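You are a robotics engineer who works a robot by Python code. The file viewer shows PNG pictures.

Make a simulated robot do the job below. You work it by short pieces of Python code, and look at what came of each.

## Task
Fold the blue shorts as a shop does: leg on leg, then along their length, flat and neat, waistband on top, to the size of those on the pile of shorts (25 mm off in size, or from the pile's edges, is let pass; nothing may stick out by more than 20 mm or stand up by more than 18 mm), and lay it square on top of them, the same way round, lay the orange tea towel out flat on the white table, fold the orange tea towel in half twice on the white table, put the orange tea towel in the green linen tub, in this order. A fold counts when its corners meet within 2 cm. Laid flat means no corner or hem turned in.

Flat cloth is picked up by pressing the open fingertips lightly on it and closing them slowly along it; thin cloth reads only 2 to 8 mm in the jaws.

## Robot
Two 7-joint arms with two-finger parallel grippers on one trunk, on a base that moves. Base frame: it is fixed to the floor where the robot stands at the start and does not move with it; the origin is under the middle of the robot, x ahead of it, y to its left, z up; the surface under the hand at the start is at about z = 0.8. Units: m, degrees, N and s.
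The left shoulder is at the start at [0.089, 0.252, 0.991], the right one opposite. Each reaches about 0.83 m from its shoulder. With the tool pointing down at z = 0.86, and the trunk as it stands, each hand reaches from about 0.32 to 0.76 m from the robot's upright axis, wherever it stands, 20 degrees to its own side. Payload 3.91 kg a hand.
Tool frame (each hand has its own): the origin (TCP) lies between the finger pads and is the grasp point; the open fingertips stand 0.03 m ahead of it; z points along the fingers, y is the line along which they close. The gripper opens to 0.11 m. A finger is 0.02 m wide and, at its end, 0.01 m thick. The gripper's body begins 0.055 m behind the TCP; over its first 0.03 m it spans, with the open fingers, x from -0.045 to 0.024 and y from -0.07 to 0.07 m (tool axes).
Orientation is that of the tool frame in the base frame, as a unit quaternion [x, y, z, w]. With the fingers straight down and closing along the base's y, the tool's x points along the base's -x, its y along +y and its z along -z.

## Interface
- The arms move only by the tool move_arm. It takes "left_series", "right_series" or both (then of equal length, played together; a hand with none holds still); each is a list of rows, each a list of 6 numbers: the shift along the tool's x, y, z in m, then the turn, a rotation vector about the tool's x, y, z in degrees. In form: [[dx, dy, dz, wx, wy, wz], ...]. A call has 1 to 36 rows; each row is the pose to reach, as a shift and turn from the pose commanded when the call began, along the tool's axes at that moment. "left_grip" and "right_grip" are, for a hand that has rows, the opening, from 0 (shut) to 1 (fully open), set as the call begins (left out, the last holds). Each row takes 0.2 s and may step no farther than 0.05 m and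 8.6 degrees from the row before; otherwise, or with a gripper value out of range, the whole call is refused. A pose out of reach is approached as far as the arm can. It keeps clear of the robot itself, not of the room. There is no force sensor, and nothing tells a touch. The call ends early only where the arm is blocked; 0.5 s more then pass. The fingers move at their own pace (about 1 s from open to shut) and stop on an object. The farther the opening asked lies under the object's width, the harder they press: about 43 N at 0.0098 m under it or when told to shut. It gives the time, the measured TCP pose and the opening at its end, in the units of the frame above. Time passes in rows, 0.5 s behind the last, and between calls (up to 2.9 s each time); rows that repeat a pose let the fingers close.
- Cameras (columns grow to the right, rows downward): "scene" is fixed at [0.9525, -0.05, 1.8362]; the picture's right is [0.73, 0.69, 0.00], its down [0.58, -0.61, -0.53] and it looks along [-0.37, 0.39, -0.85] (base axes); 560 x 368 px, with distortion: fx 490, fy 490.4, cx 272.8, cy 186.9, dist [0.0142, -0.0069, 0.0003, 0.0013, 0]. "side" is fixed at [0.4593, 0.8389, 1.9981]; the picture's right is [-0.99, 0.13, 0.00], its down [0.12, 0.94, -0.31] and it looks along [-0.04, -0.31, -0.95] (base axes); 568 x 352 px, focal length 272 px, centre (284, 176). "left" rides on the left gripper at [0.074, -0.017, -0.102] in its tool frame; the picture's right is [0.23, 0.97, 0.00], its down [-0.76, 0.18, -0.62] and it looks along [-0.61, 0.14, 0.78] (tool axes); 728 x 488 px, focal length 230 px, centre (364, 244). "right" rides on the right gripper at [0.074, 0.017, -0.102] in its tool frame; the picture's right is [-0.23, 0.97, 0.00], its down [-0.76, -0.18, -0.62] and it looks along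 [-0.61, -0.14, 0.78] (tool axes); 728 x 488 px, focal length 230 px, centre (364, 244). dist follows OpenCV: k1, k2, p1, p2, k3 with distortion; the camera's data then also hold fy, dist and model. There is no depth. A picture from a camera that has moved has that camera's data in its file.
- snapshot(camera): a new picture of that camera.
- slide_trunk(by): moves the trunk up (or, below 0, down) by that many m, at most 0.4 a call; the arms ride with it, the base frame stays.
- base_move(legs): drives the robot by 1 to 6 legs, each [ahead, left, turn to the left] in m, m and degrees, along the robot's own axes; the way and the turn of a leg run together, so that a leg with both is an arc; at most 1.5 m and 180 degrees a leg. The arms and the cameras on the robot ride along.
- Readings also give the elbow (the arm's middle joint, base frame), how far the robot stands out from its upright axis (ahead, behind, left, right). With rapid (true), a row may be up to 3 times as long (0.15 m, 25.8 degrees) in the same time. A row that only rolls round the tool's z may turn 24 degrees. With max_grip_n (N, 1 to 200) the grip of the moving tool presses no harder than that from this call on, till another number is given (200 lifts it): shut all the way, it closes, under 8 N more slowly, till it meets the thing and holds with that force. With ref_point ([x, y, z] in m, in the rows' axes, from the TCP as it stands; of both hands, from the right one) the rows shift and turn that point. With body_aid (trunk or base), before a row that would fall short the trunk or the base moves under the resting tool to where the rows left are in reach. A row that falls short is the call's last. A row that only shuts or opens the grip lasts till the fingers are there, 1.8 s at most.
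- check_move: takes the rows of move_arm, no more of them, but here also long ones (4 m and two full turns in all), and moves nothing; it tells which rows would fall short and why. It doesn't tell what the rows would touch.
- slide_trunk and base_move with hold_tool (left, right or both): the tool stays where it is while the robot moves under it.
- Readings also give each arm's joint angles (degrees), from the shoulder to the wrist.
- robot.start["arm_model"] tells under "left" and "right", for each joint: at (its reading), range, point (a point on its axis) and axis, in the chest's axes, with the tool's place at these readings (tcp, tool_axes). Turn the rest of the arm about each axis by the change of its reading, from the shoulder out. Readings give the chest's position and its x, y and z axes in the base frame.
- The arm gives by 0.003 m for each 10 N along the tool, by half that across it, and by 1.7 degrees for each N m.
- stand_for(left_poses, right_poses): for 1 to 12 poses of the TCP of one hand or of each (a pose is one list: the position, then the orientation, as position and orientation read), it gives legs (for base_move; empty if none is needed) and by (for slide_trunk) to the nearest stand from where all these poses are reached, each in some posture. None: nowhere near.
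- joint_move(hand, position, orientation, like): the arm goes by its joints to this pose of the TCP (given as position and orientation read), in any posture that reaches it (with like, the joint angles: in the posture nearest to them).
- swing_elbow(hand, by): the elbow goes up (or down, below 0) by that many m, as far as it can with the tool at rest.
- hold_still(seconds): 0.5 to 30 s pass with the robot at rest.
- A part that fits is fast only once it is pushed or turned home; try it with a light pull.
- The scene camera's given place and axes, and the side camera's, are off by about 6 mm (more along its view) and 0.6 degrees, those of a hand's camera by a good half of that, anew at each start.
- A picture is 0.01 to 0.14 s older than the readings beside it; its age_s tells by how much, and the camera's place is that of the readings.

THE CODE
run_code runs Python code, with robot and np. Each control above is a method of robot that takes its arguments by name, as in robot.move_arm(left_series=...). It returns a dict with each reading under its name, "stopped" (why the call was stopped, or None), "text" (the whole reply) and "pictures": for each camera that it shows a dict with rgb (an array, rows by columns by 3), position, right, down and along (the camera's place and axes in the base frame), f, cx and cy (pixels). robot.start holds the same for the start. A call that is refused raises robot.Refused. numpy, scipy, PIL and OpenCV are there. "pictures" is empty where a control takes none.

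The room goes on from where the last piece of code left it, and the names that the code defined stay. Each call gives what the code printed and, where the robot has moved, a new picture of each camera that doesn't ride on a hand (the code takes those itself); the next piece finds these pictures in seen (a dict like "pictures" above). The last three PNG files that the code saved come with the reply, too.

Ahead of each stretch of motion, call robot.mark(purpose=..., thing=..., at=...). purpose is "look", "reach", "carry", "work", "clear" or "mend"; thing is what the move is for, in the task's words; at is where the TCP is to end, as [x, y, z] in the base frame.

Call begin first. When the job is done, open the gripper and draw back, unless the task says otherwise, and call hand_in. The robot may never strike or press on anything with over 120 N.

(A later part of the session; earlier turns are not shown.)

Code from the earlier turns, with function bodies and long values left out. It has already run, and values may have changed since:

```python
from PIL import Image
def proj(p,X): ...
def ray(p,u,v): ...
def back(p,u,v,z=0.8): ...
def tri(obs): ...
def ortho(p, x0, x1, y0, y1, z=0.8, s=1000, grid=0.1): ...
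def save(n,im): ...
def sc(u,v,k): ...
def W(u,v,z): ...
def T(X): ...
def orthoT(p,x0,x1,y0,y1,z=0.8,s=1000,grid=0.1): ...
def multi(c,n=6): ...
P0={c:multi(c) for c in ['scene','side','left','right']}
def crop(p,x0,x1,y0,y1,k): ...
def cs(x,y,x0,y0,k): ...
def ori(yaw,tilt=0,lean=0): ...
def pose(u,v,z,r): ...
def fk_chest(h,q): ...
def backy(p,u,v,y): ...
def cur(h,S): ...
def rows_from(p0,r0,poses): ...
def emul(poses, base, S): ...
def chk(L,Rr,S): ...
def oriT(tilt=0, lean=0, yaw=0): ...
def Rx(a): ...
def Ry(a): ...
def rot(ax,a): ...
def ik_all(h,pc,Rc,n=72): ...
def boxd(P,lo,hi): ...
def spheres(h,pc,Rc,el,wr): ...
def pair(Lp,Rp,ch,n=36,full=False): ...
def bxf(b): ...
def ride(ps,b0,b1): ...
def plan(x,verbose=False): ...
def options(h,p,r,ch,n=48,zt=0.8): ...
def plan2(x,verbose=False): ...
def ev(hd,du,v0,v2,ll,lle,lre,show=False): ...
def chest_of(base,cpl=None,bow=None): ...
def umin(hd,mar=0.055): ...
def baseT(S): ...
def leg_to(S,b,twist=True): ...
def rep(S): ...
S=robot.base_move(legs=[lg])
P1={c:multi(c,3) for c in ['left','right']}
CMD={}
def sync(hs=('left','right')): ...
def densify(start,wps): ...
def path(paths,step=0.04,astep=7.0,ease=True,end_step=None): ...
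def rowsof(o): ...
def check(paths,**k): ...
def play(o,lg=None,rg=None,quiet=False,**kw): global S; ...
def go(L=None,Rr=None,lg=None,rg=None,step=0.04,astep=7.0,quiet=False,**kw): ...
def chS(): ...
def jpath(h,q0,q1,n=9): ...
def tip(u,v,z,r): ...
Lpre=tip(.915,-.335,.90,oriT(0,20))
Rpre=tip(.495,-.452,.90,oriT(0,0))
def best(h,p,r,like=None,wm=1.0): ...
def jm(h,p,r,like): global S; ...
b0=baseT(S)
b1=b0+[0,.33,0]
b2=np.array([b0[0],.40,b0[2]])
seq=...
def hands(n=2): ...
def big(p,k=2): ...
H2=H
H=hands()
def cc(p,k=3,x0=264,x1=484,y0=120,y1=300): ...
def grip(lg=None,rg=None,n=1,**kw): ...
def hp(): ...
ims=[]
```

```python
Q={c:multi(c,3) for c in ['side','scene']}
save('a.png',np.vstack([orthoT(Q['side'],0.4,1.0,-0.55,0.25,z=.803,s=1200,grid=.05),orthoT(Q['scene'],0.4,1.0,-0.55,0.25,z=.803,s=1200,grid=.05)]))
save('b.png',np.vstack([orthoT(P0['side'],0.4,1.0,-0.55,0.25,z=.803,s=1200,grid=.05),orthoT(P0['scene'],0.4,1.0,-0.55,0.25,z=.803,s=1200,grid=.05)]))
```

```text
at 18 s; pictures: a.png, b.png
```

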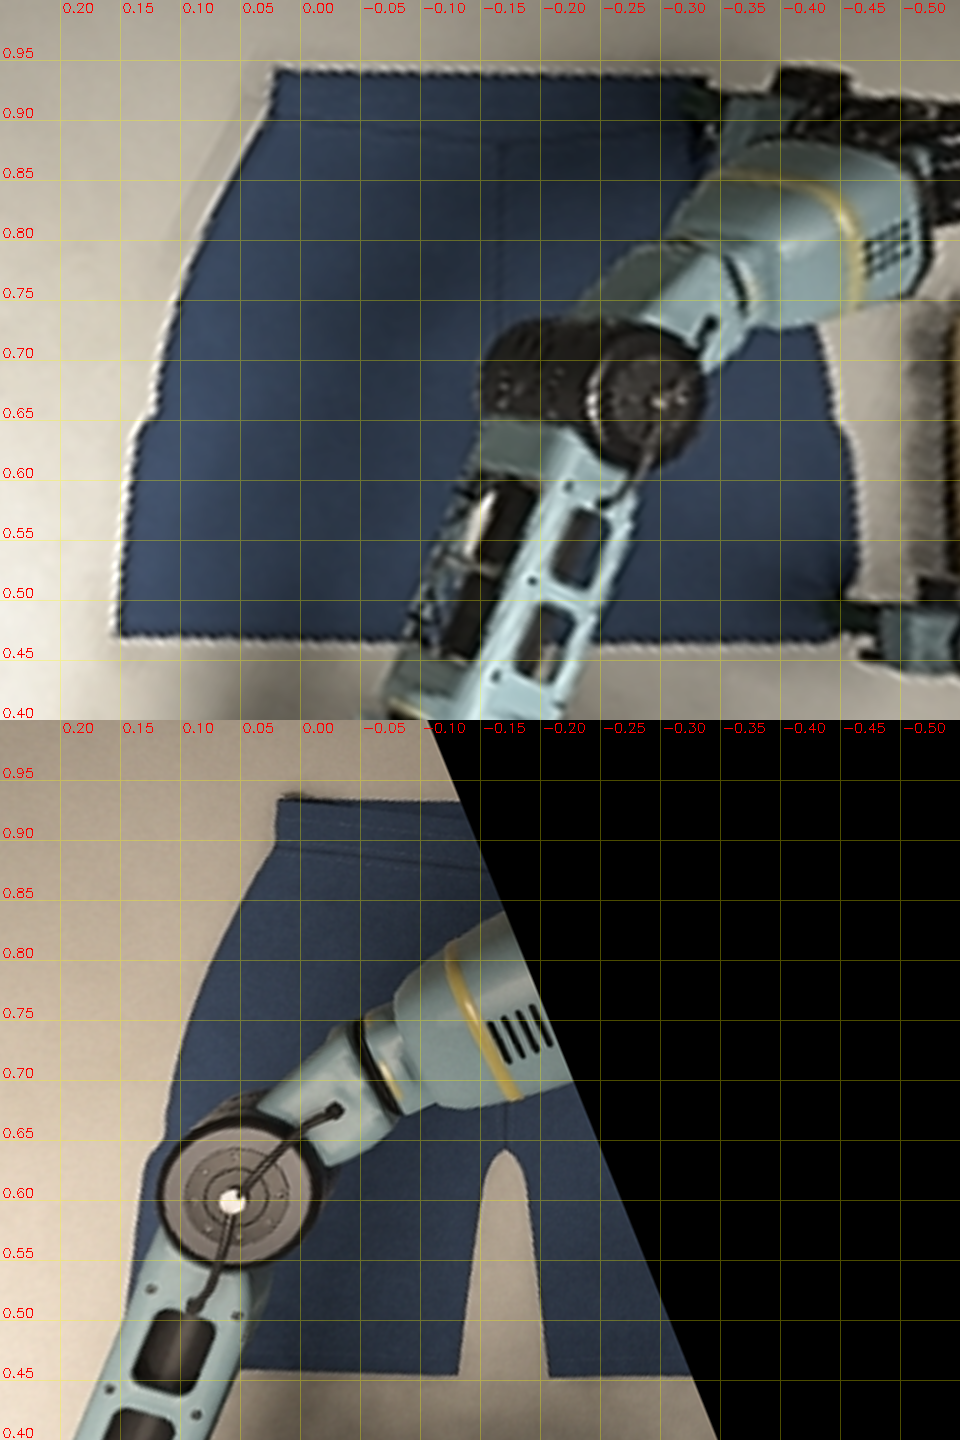

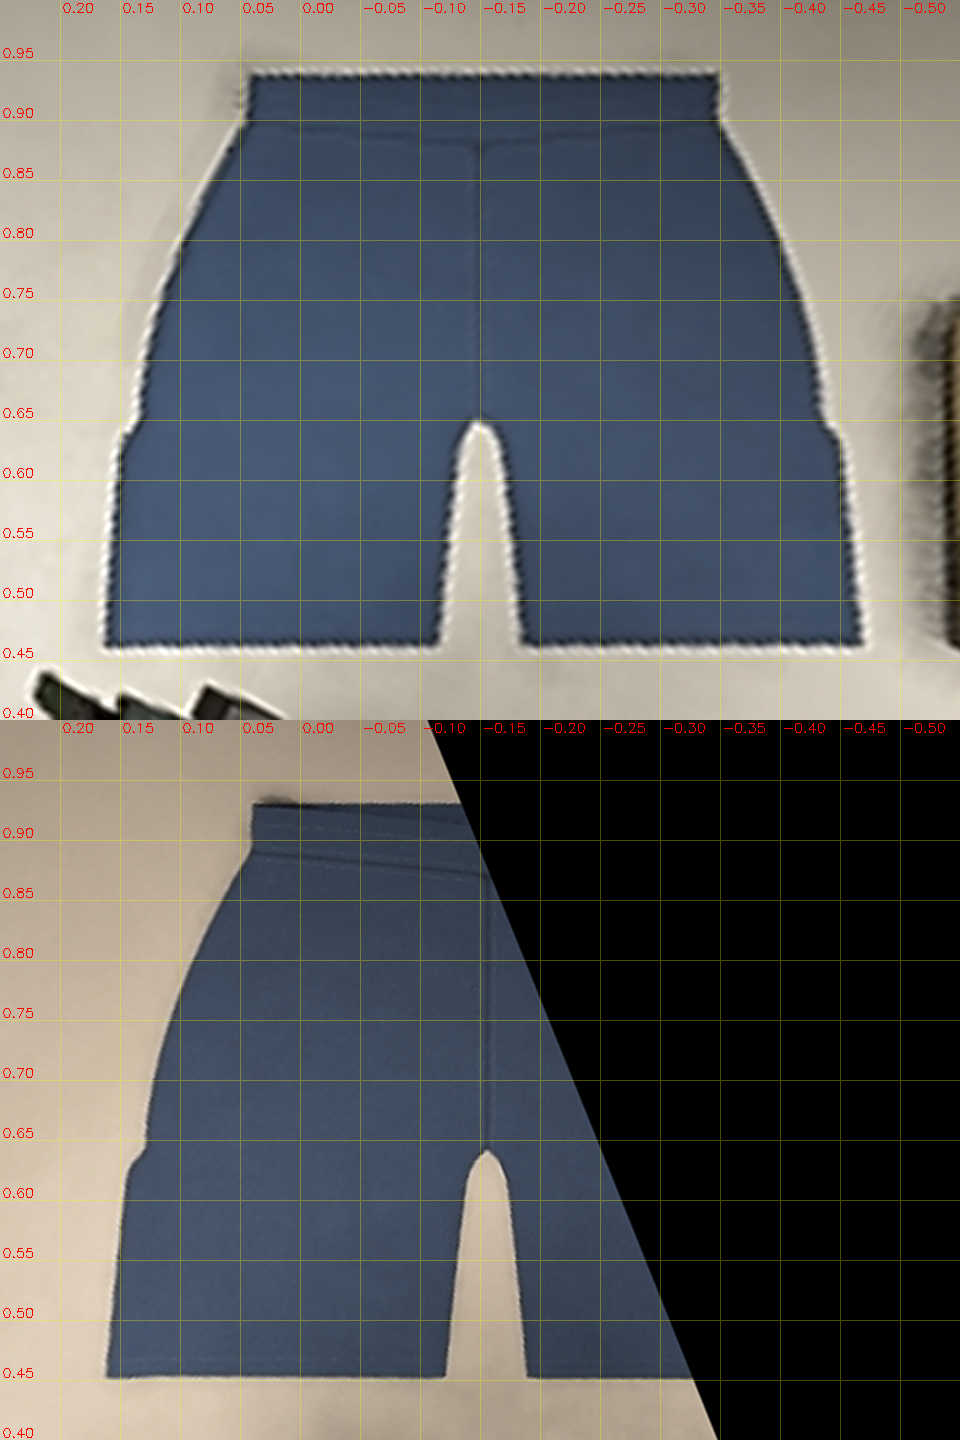

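```python
LA=[tip(.924,-.318,.83,oriT(0,20)),tip(.922,-.298,.878,oriT(0,22))]
RA=[tip(.494,-.432,.875,oriT()),tip(.508,-.365,.988,oriT(0,3))]
print(pair(LA[1],RA[1],chS(),72,True))
check({'left':LA,'right':RA})
robot.mark(purpose='work',thing='blue shorts: fold leg on leg',at=list(W(.92,-.02,.83)))
go(LA,RA,step=.03)
def hp2(): 
    H=hands(1); return np.hstack([H['left']['rgb'],H['right']['rgb']])
save('a.png',hp2())
```

```text
(np.float64(0.07703405202975751), array([119.,  22., -77.,  61.,  61., -90.,  67.]), array([145.,  22., -87., 112., 111., -91.,  61.]), array([ 0.7 , -0.03,  1.04]), array([ 0.32, -0.62,  1.18]))
7 every row is in reach
t 19.7 stopped None base [  0.179  -0.127 -30.3  ]
left [ 0.9112 -0.2978  0.906 ] z-ax [ 0.38  0.   -0.93] y-ax [-0.  1.  0.] w 0.0055 q [129.6, 22.8, -99.2, 61.4, 77.9, -79.7, 70.5] el [ 0.7  -0.02  1.09]
right [ 0.5065 -0.3655  1.0186] z-ax [ 0.05  0.   -1.  ] y-ax [0. 1. 0.] w 0.0036 q [140.2, 21.6, -81.3, 112.1, -71.4, 96.1, -117.3] el [ 0.33 -0.62  1.16]
left joints allow a turn about the tool's z of: [240.0, -100.0] | right joints allow a turn about the tool's z of: [300.0, -60.0] chest 1.0675
err mm {'left': array([0.4, 0.2, 0.2]), 'right': array([ 0.1, -0.5,  0.6])} 8 rows
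at 20 s; pictures: scene, side, a.png
```

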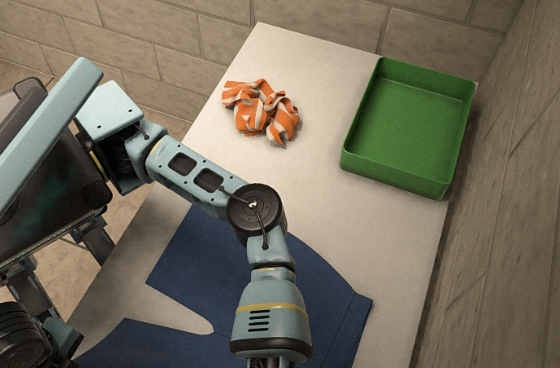

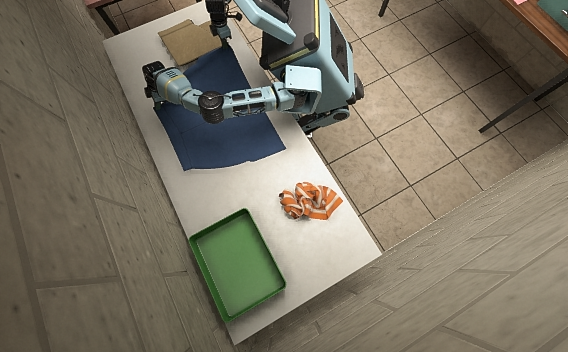

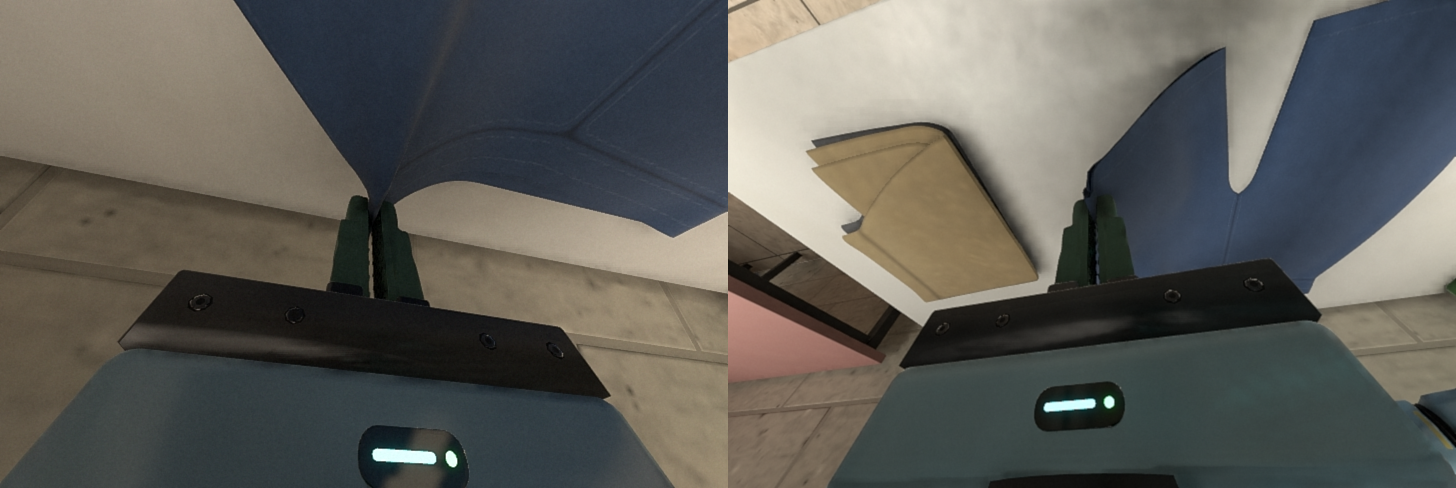

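```python
P2=hands(3)
def bmove(b,hold=None):
    global S
    old=baseT(S); kw={'hold_tool':hold} if hold else {}
    S=robot.base_move(legs=[leg_to(S,b)],**kw); rep(S)
    hs=[h for h in ['left','right'] if not hold or (hold!='both' and hold!=h)]
    sync(hs)
    if hold: print('drift',{h:(T(cur(h,S)[0]-CMD[h][0])*1000).round(1) for h in CMD if h not in hs}); sync()
b=baseT(S); bmove((b[0],b[1]+.25,b[2]))
save('a.png',hp2())
```

```text
t 22.9 stopped None base [  0.18    0.122 -30.2  ]
left [ 0.9114 -0.044   0.9054] z-ax [ 0.38  0.   -0.93] y-ax [-0.  1.  0.] w 0.0055 q [129.6, 22.7, -99.2, 61.4, 77.9, -79.7, 70.5] el [0.7  0.23 1.09]
right [ 0.5071 -0.1121  1.018 ] z-ax [ 0.05  0.   -1.  ] y-ax [-0.  1.  0.] w 0.0035 q [140.1, 21.7, -81.4, 112.2, -71.5, 96.1, -117.3] el [ 0.34 -0.37  1.16]
 chest 1.0676
at 23 s; pictures: scene, side, a.png
```

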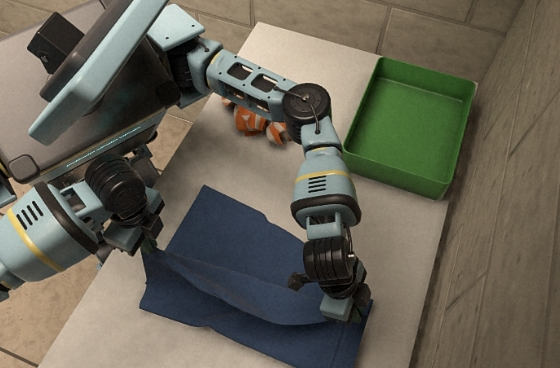

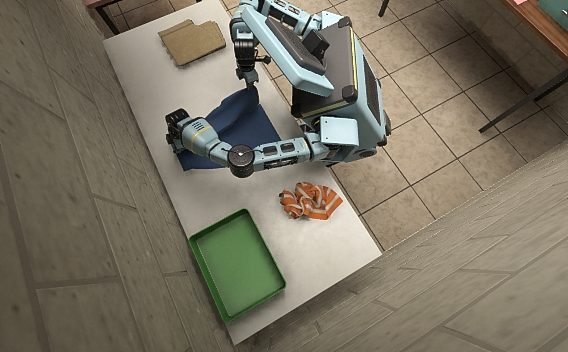

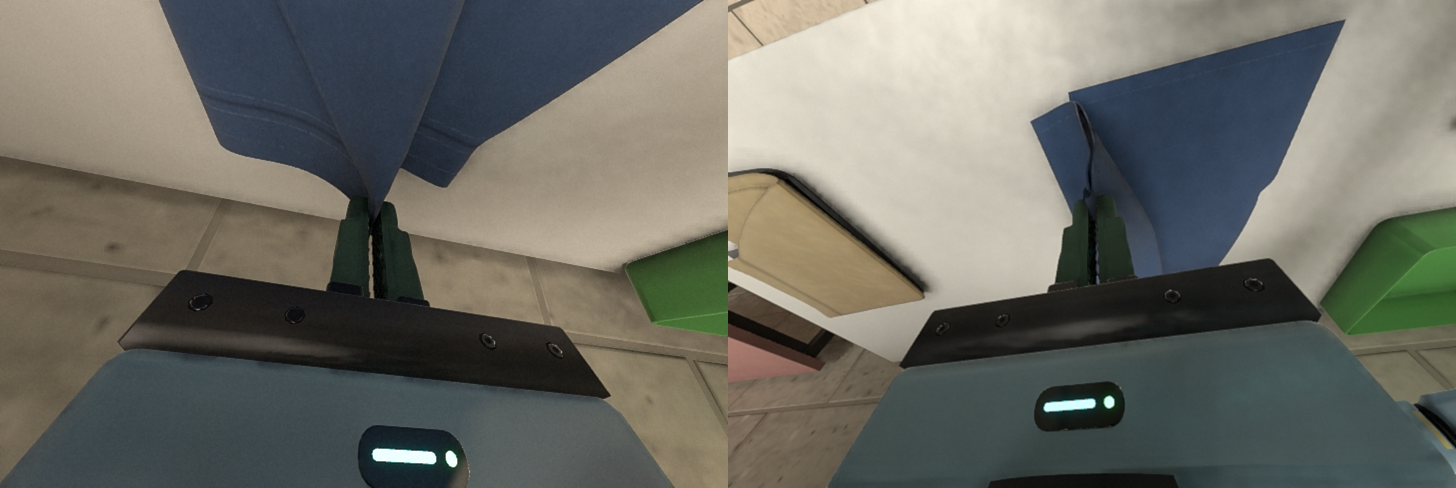

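```python
save('a.png',np.vstack([orthoT(multi('scene',2),0.4,1.0,-0.4,0.25,z=.803,s=1200,grid=.05),orthoT(multi('right',2),0.4,1.0,-0.4,0.25,z=.803,s=1200,grid=.05)]))
b1=baseT(S)
LB=tip(.924,-.036,.845,oriT(45,27)); RB=tip(.512,-.085,.985,oriT(8,3))
print(pair(LB,RB,chS(),72,True))
for v2 in [.28,.31,.34,.37]:
    b2=(b1[0],v2,b1[2]); ch=chest_of(b2)
    print(v2,np.round([pair(LB,RB,ch),pair(LB,tip(.505,.03,.96,oriT(25,3)),ch),pair(LB,tip(.497,.095,.89,oriT(40,3)),ch),pair(tip(.926,-.02,.82,oriT(48,27)),tip(.495,.125,.815,oriT(48,3)),ch),pair(tip(.926,.04,.84,oriT(48,27)),tip(.495,.18,.84,oriT(48,3)),ch)],3))
```

```text
(np.float64(0.06385357029058815), array([ 90.,  44., -54.,  89.,  55., -52.,  81.]), array([146.,  13., -87., 110., 109., -96.,  67.]), array([0.68, 0.37, 0.93]), array([ 0.36, -0.33,  1.19]))
0.28 [ 0.059  0.043  0.024 -0.001 -0.023]
0.31 [ 0.068  0.056  0.035  0.011 -0.009]
0.34 [0.056 0.046 0.047 0.023 0.004]
0.37 [0.015 0.015 0.015 0.032 0.016]
at 23 s; pictures: a.png
```

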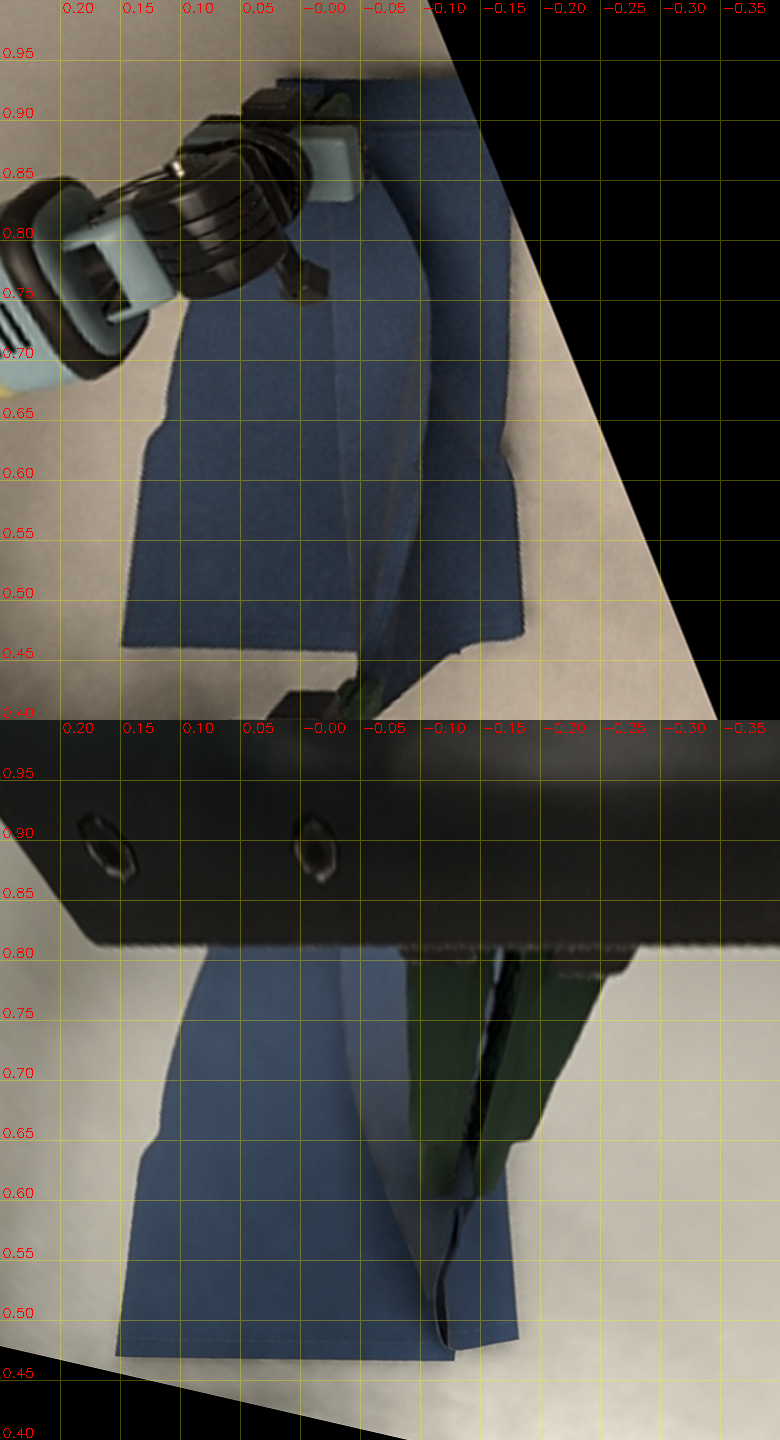

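```python
LB=tip(.924,-.034,.845,oriT(48,28))
check({'left':[LB],'right':[RB]})
go([LB],[RB])
b=baseT(S); bmove((b[0],.355,b[2]),hold='both')
save('a.png',hp2())
```

```text
8 every row is in reach
t 25.2 stopped None base [  0.18    0.123 -30.2  ]
left [ 0.9097 -0.014   0.8631] z-ax [ 0.47 -0.65 -0.59] y-ax [-0.    0.67 -0.74] w 0.0050 q [113.0, 50.1, -89.6, 90.7, 58.6, -33.3, 98.5] el [0.69 0.39 1.02]
right [ 0.5111 -0.0799  1.0151] z-ax [ 0.05 -0.14 -0.99] y-ax [ 0.    0.99 -0.14] w 0.0035 q [143.4, 13.0, -83.8, 110.0, -72.9, 99.3, -112.2] el [ 0.36 -0.33  1.18]
left joints allow a turn about the tool's z of: [350.0, -150.0] | right joints allow a turn about the tool's z of: [200.0, -60.0] chest 1.0662
err mm {'left': array([-0.2,  0.3,  0.4]), 'right': array([0.7, 1. , 0.4])} 8 rows
t 30.4 stopped None base [  0.178   0.353 -30.4  ]
left [ 0.9093 -0.0175  0.8622] z-ax [ 0.47 -0.66 -0.59] y-ax [ 0.    0.67 -0.74] w 0.0050 q [113.7, 6.4, -86.6, 40.7, 67.2, -32.3, 86.0] el [0.66 0.37 1.01]
right [ 0.5095 -0.0839  1.0146] z-ax [ 0.06 -0.14 -0.99] y-ax [-0.    0.99 -0.14] w 0.0036 q [139.5, 42.3, -86.0, 105.7, -82.1, 103.0, -146.7] el [ 0.24 -0.21  1.14]
 chest 1.0669
drift {'left': array([-0.6, -3.1, -0.5]), 'right': array([-0.9, -3. , -0.1])}
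at 31 s; pictures: scene, side, a.png
```

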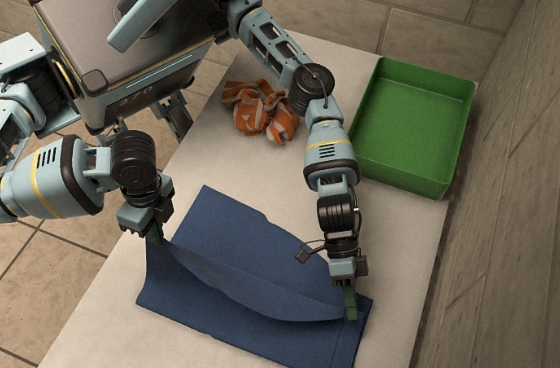

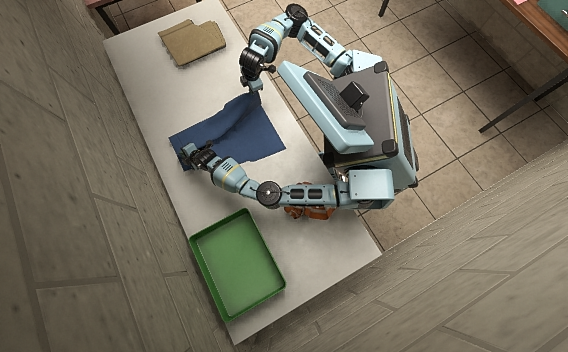

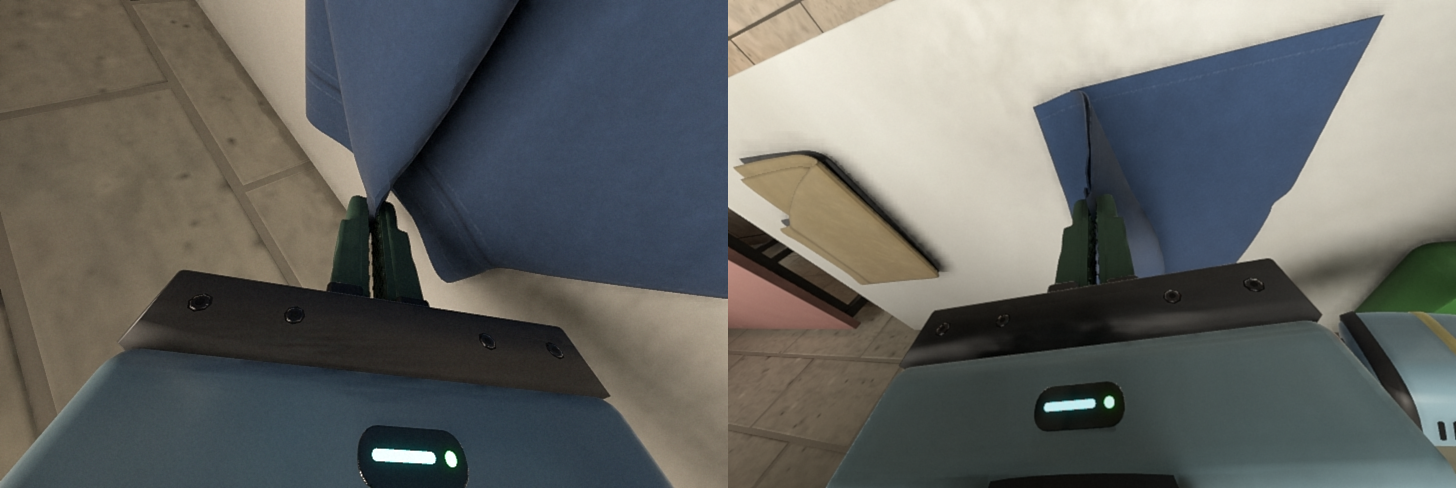

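```python
LC=[tip(.925,-.033,.843,oriT(48,28)),tip(.926,-.028,.837,oriT(48,28)),tip(.927,-.020,.826,oriT(48,28))]
RC=[tip(.510,.01,.965,oriT(20,3)),tip(.500,.085,.895,oriT(35,0)),tip(.496,.116,.822,oriT(42,-3))]
LD=[tip(.915,.02,.85,oriT(48,28)),tip(.89,.06,.90,oriT(40,24))]; RD=[tip(.496,.145,.848,oriT(40,-3)),tip(.50,.165,.90,oriT(30,-3))]
print([round(pair(a,b,chS()),3) for a,b in zip(LC+LD,RC+RD)])
check({'left':LC+LD,'right':RC+RD})
go(LC,RC,step=.035)
save('a.png',hp2())
save('b.png',orthoT(multi('scene',2),0.4,1.0,-0.3,0.25,z=.803,s=1400,grid=.05))
```

```text
[np.float64(0.051), np.float64(0.045), np.float64(0.038), np.float64(0.034), np.float64(0.049)]
12 every row is in reach
t 33.4 stopped None base [  0.178   0.353 -30.4  ]
left [0.9123 0.0006 0.8437] z-ax [ 0.47 -0.66 -0.59] y-ax [ 0.    0.67 -0.74] w 0.0050 q [111.9, 9.9, -87.3, 44.9, 64.8, -30.9, 88.4] el [0.67 0.39 1.  ]
right [0.4973 0.136  0.8443] z-ax [-0.05 -0.67 -0.74] y-ax [-0.    0.74 -0.67] w 0.0036 q [141.1, -9.9, -116.3, 107.3, -83.5, 99.1, -98.6] el [0.43 0.01 1.15]
left joints allow a turn about the tool's z of: [260.0, -130.0] | right joints allow a turn about the tool's z of: [10.0, -70.0] chest 1.0674
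err mm {'left': array([-0.6,  0.9, -0. ]), 'right': array([-0.3, -0. ,  0. ])} 10 rows
at 34 s; pictures: scene, side, a.png, b.png
```

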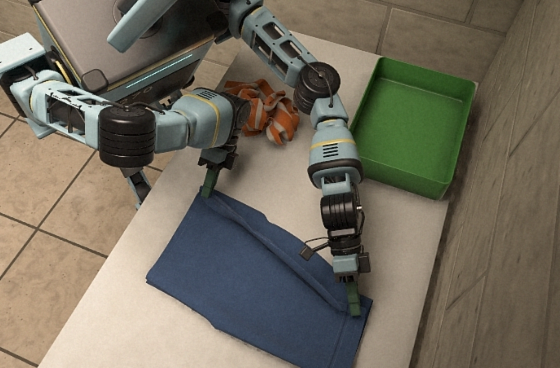

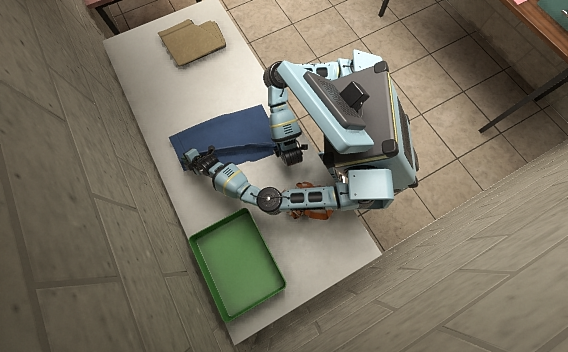

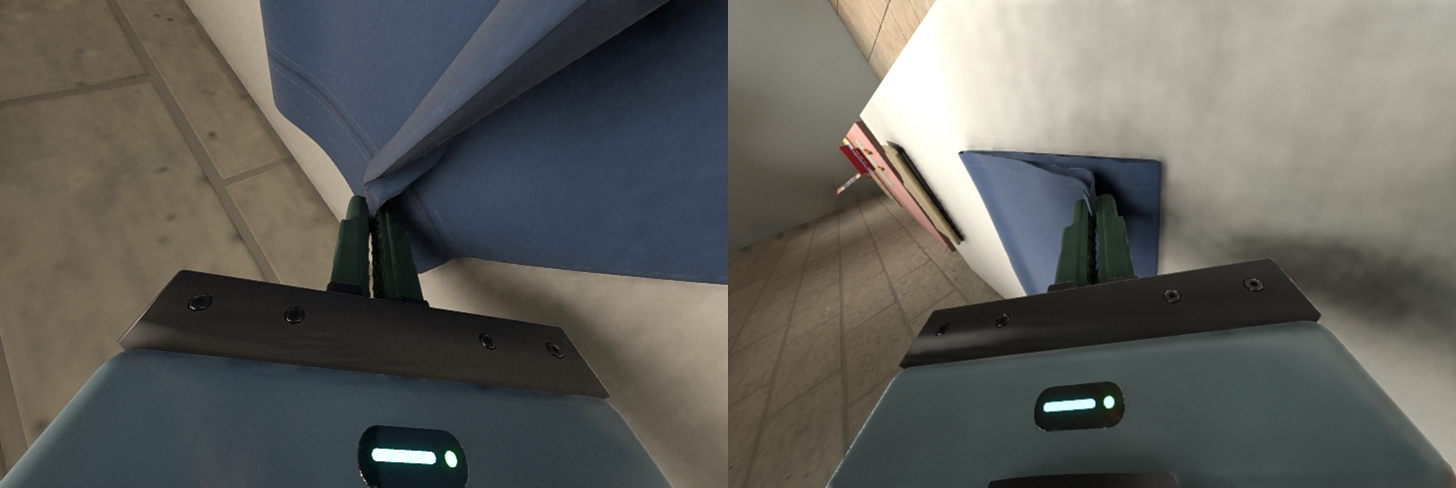

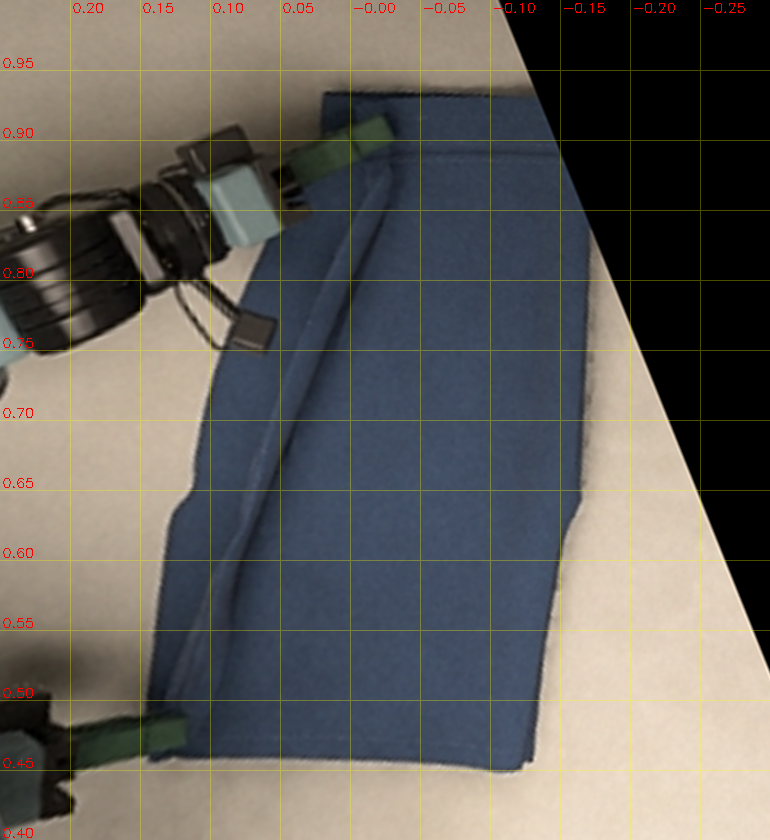

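```python
robot.mark(purpose='clear',thing='blue shorts',at=list(LD[-1][0]))
o=path({'left':LD,'right':RD},step=.025)
o={h:[CMD[h]]*2+v for h,v in o.items()}
play(o,lg=.33,rg=.33)
save('a.png',hp2())
save('b.png',np.hstack([orthoT(multi(c,2),0.4,1.0,-0.3,0.25,z=.805,s=1400,grid=.05) for c in ['scene','side']]))
```

```text
t 36.0 stopped None base [  0.178   0.353 -30.4  ]
left [0.8775 0.0782 0.9218] z-ax [ 0.4  -0.59 -0.7 ] y-ax [ 0.    0.77 -0.64] w 0.0361 q [120.5, 27.1, -86.6, 74.0, 67.8, -50.1, 92.6] el [0.7  0.48 1.05]
right [0.5015 0.1792 0.9267] z-ax [-0.05 -0.5  -0.87] y-ax [ 0.    0.87 -0.5 ] w 0.0366 q [146.1, -5.6, -101.7, 106.2, -74.4, 100.6, -103.1] el [ 0.41 -0.    1.18]
left joints allow a turn about the tool's z of: [270.0, -130.0] | right joints allow a turn about the tool's z of: [150.0, -70.0] chest 1.0669
err mm {'left': array([-0.3,  0.6,  0.8]), 'right': array([-0.1, -0.8,  0.8])} 8 rows
at 36 s; pictures: scene, side, a.png, b.png
```

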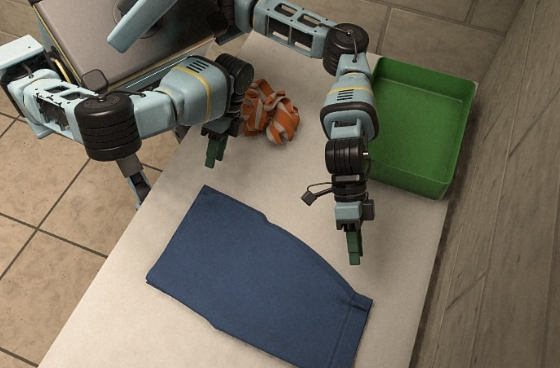

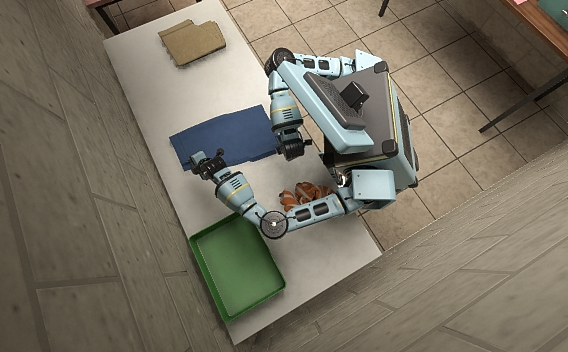

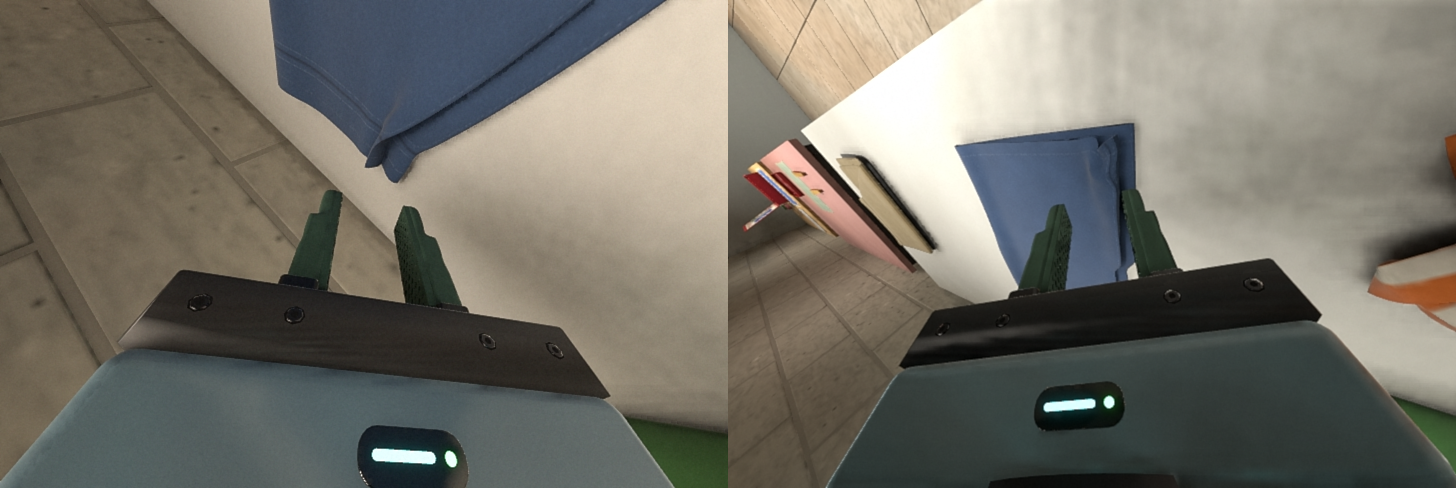

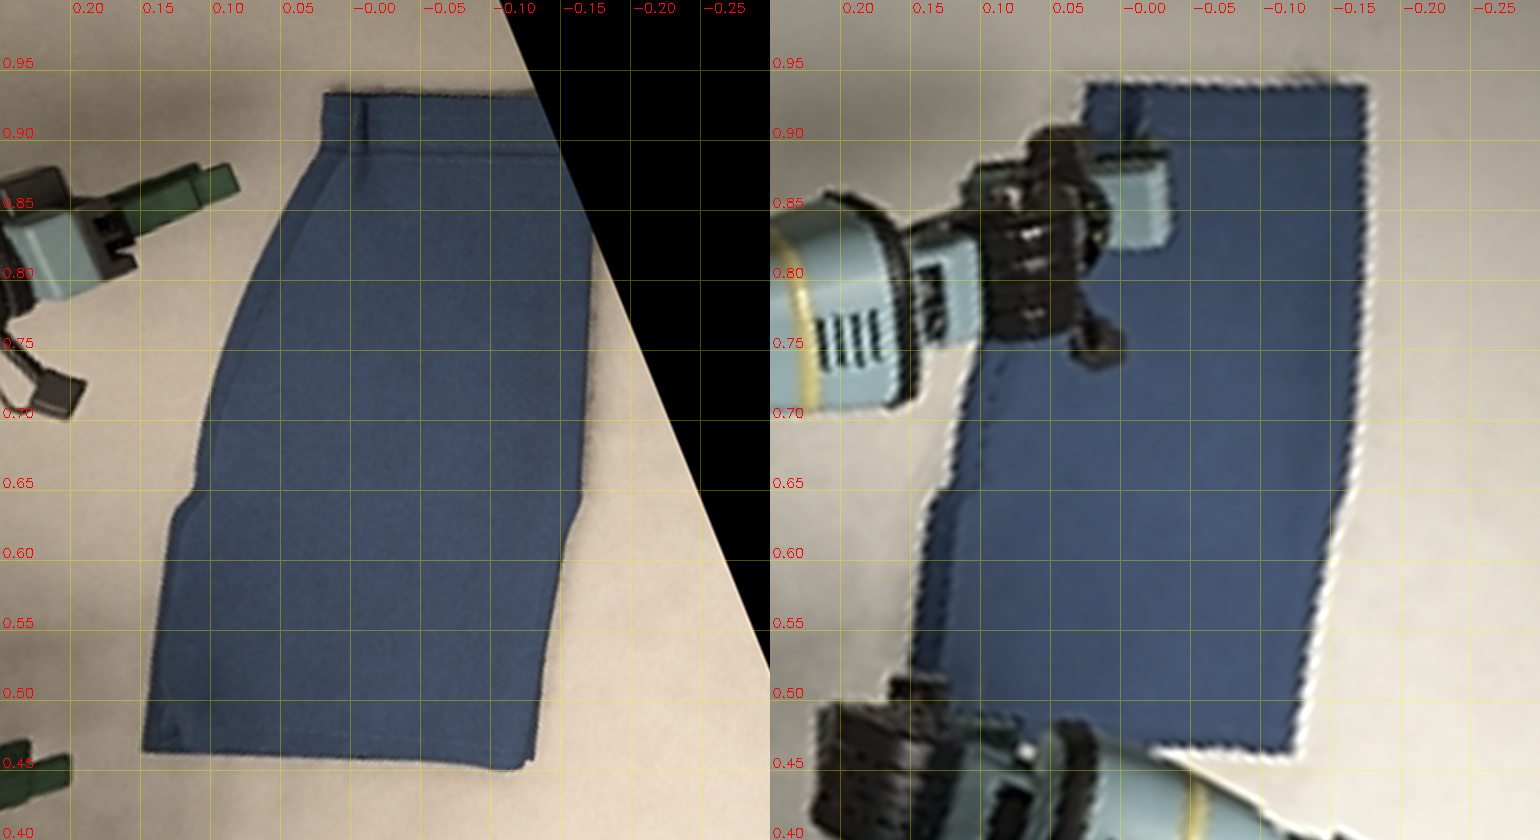

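```python
H=hands(4); H3=H
save('a.png',np.hstack([crop(H['left'],260,460,30,210,4),crop(H['right'],290,470,90,270,4)]))
sc_=multi('scene',4)
save('b.png',np.hstack([crop(sc_,170,260,170,260,8),crop(sc_,310,400,265,355,8)]))
```

```text
at 36 s; pictures: a.png, b.png
```

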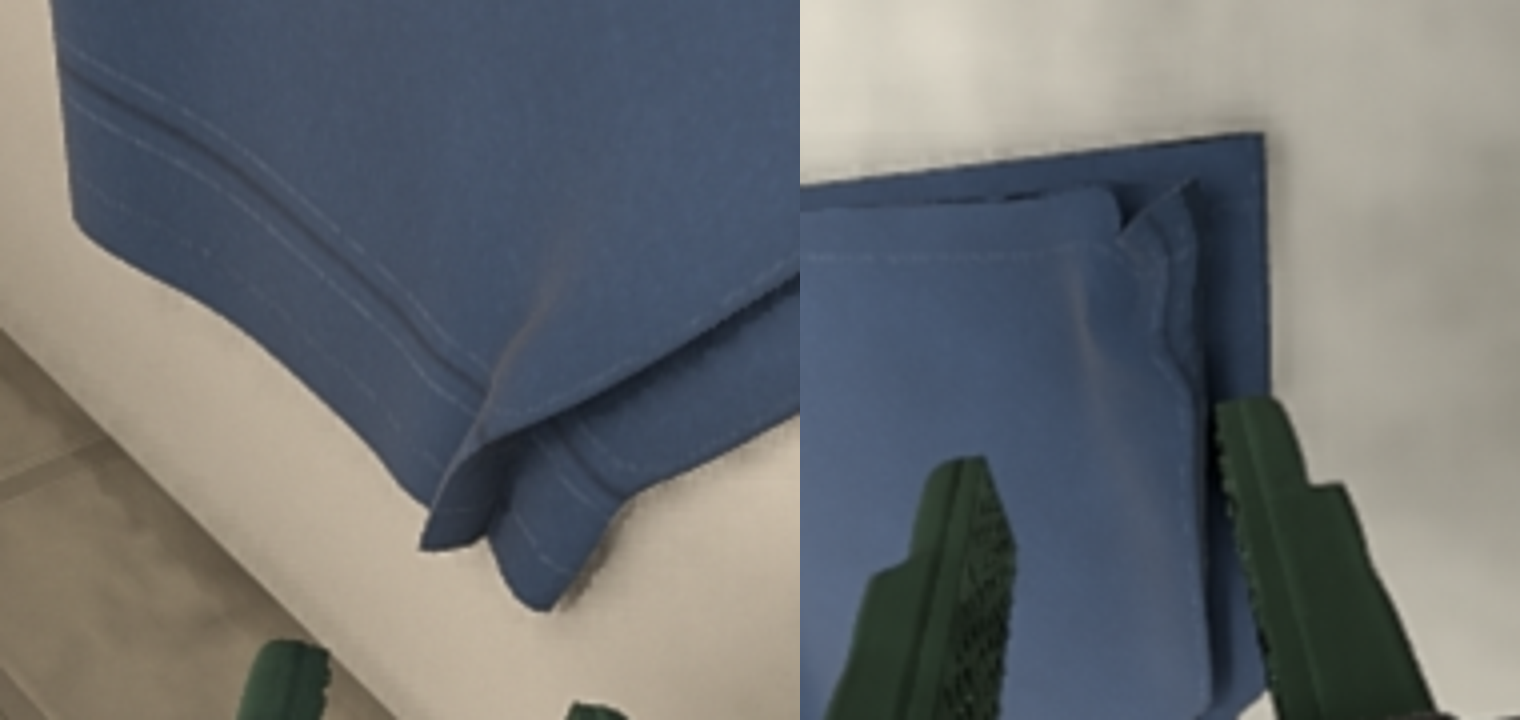

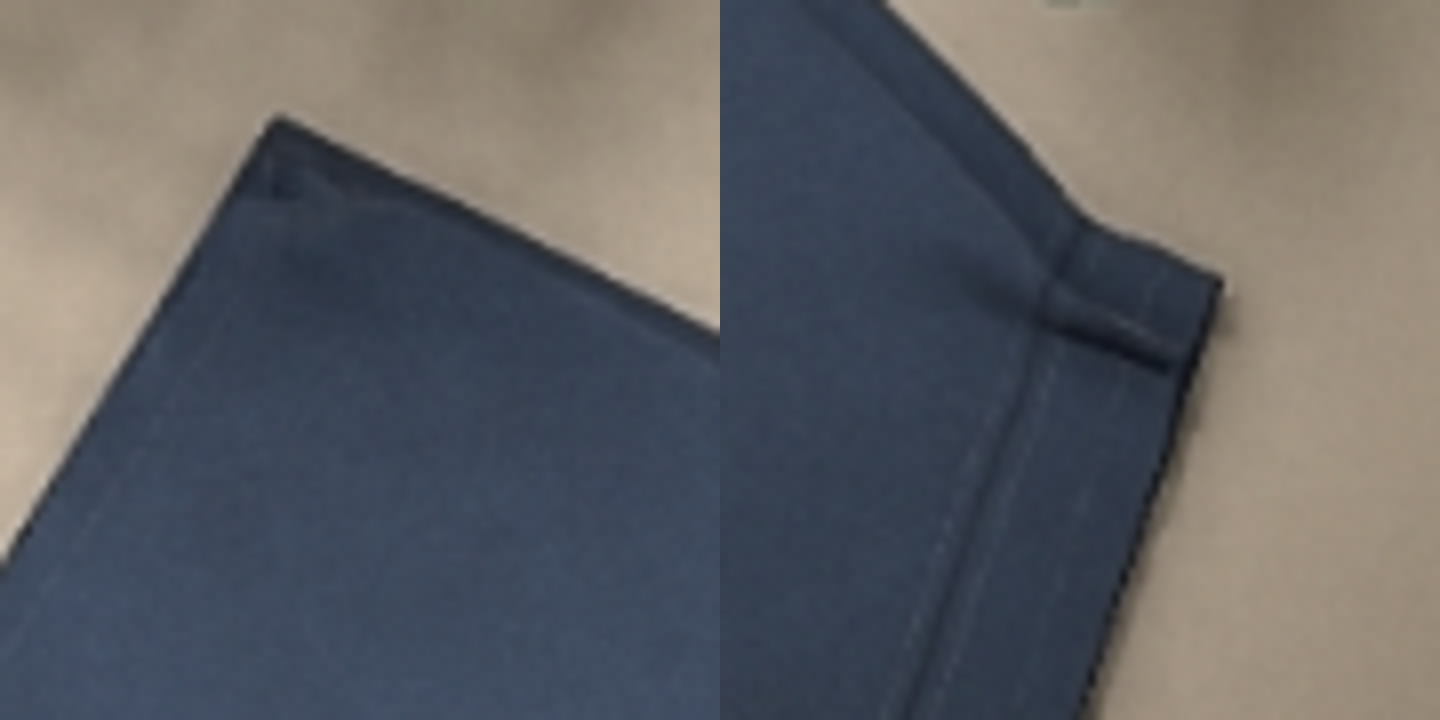

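```python
for n,o in {'waist lip top':[(H['left'],*cs(422,549,260,30,4)),(sc_,*cs(1172-720,368,310,265,8))],
 'waist lip near':[(H['left'],*cs(490,440,260,30,4)),(sc_,*cs(1050-720,285,310,265,8))],
 'waist low corner':[(H['left'],*cs(548,612,260,30,4)),(sc_,*cs(1222-720,280,310,265,8))],
 'waist low near':[(H['left'],*cs(622,495,260,30,4)),(sc_,*cs(1085-720,218,310,265,8))],
 'hem low':[(H['right'],*cs(1262-800,133,290,90,4)),(sc_,*cs(279,115,170,170,8))],
 'hem up':[(H['right'],*cs(1198-800,180,290,90,4)),(sc_,*cs(275,160,170,170,8))]}.items():
    X,e=tri(o);print(n,T(X).round(4),e)
save('a.png',np.hstack([crop(P2['right'],70,330,110,320,4)]))
save('b.png',crop(H2['right'],20,320,145,400,4))
save('c.png',crop(P1['right'],170,370,150,310,5))
```

```text
waist lip top [ 0.9354 -0.0065  0.8224] [array([ -1.5, -12.8]), array([ 5.3, -2.8])]
waist lip near [0.8985 0.0021 0.8191] [array([ -0.8, -13.2]), array([ 4.7, -2. ])]
waist low corner [0.9403 0.0275 0.8061] [array([ -1.2, -10.7]), array([ 4.2, -2.8])]
waist low near [0.9013 0.0305 0.8019] [array([ -0.5, -11.8]), array([ 4.1, -2.1])]
hem low [0.4676 0.1534 0.8022] [array([-3.5, -4.8]), array([ 2. , -0.2])]
hem up [0.4747 0.1373 0.8039] [array([-3.6, -4.8]), array([ 2.1, -0.2])]
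at 36 s; pictures: a.png, b.png, c.png
```

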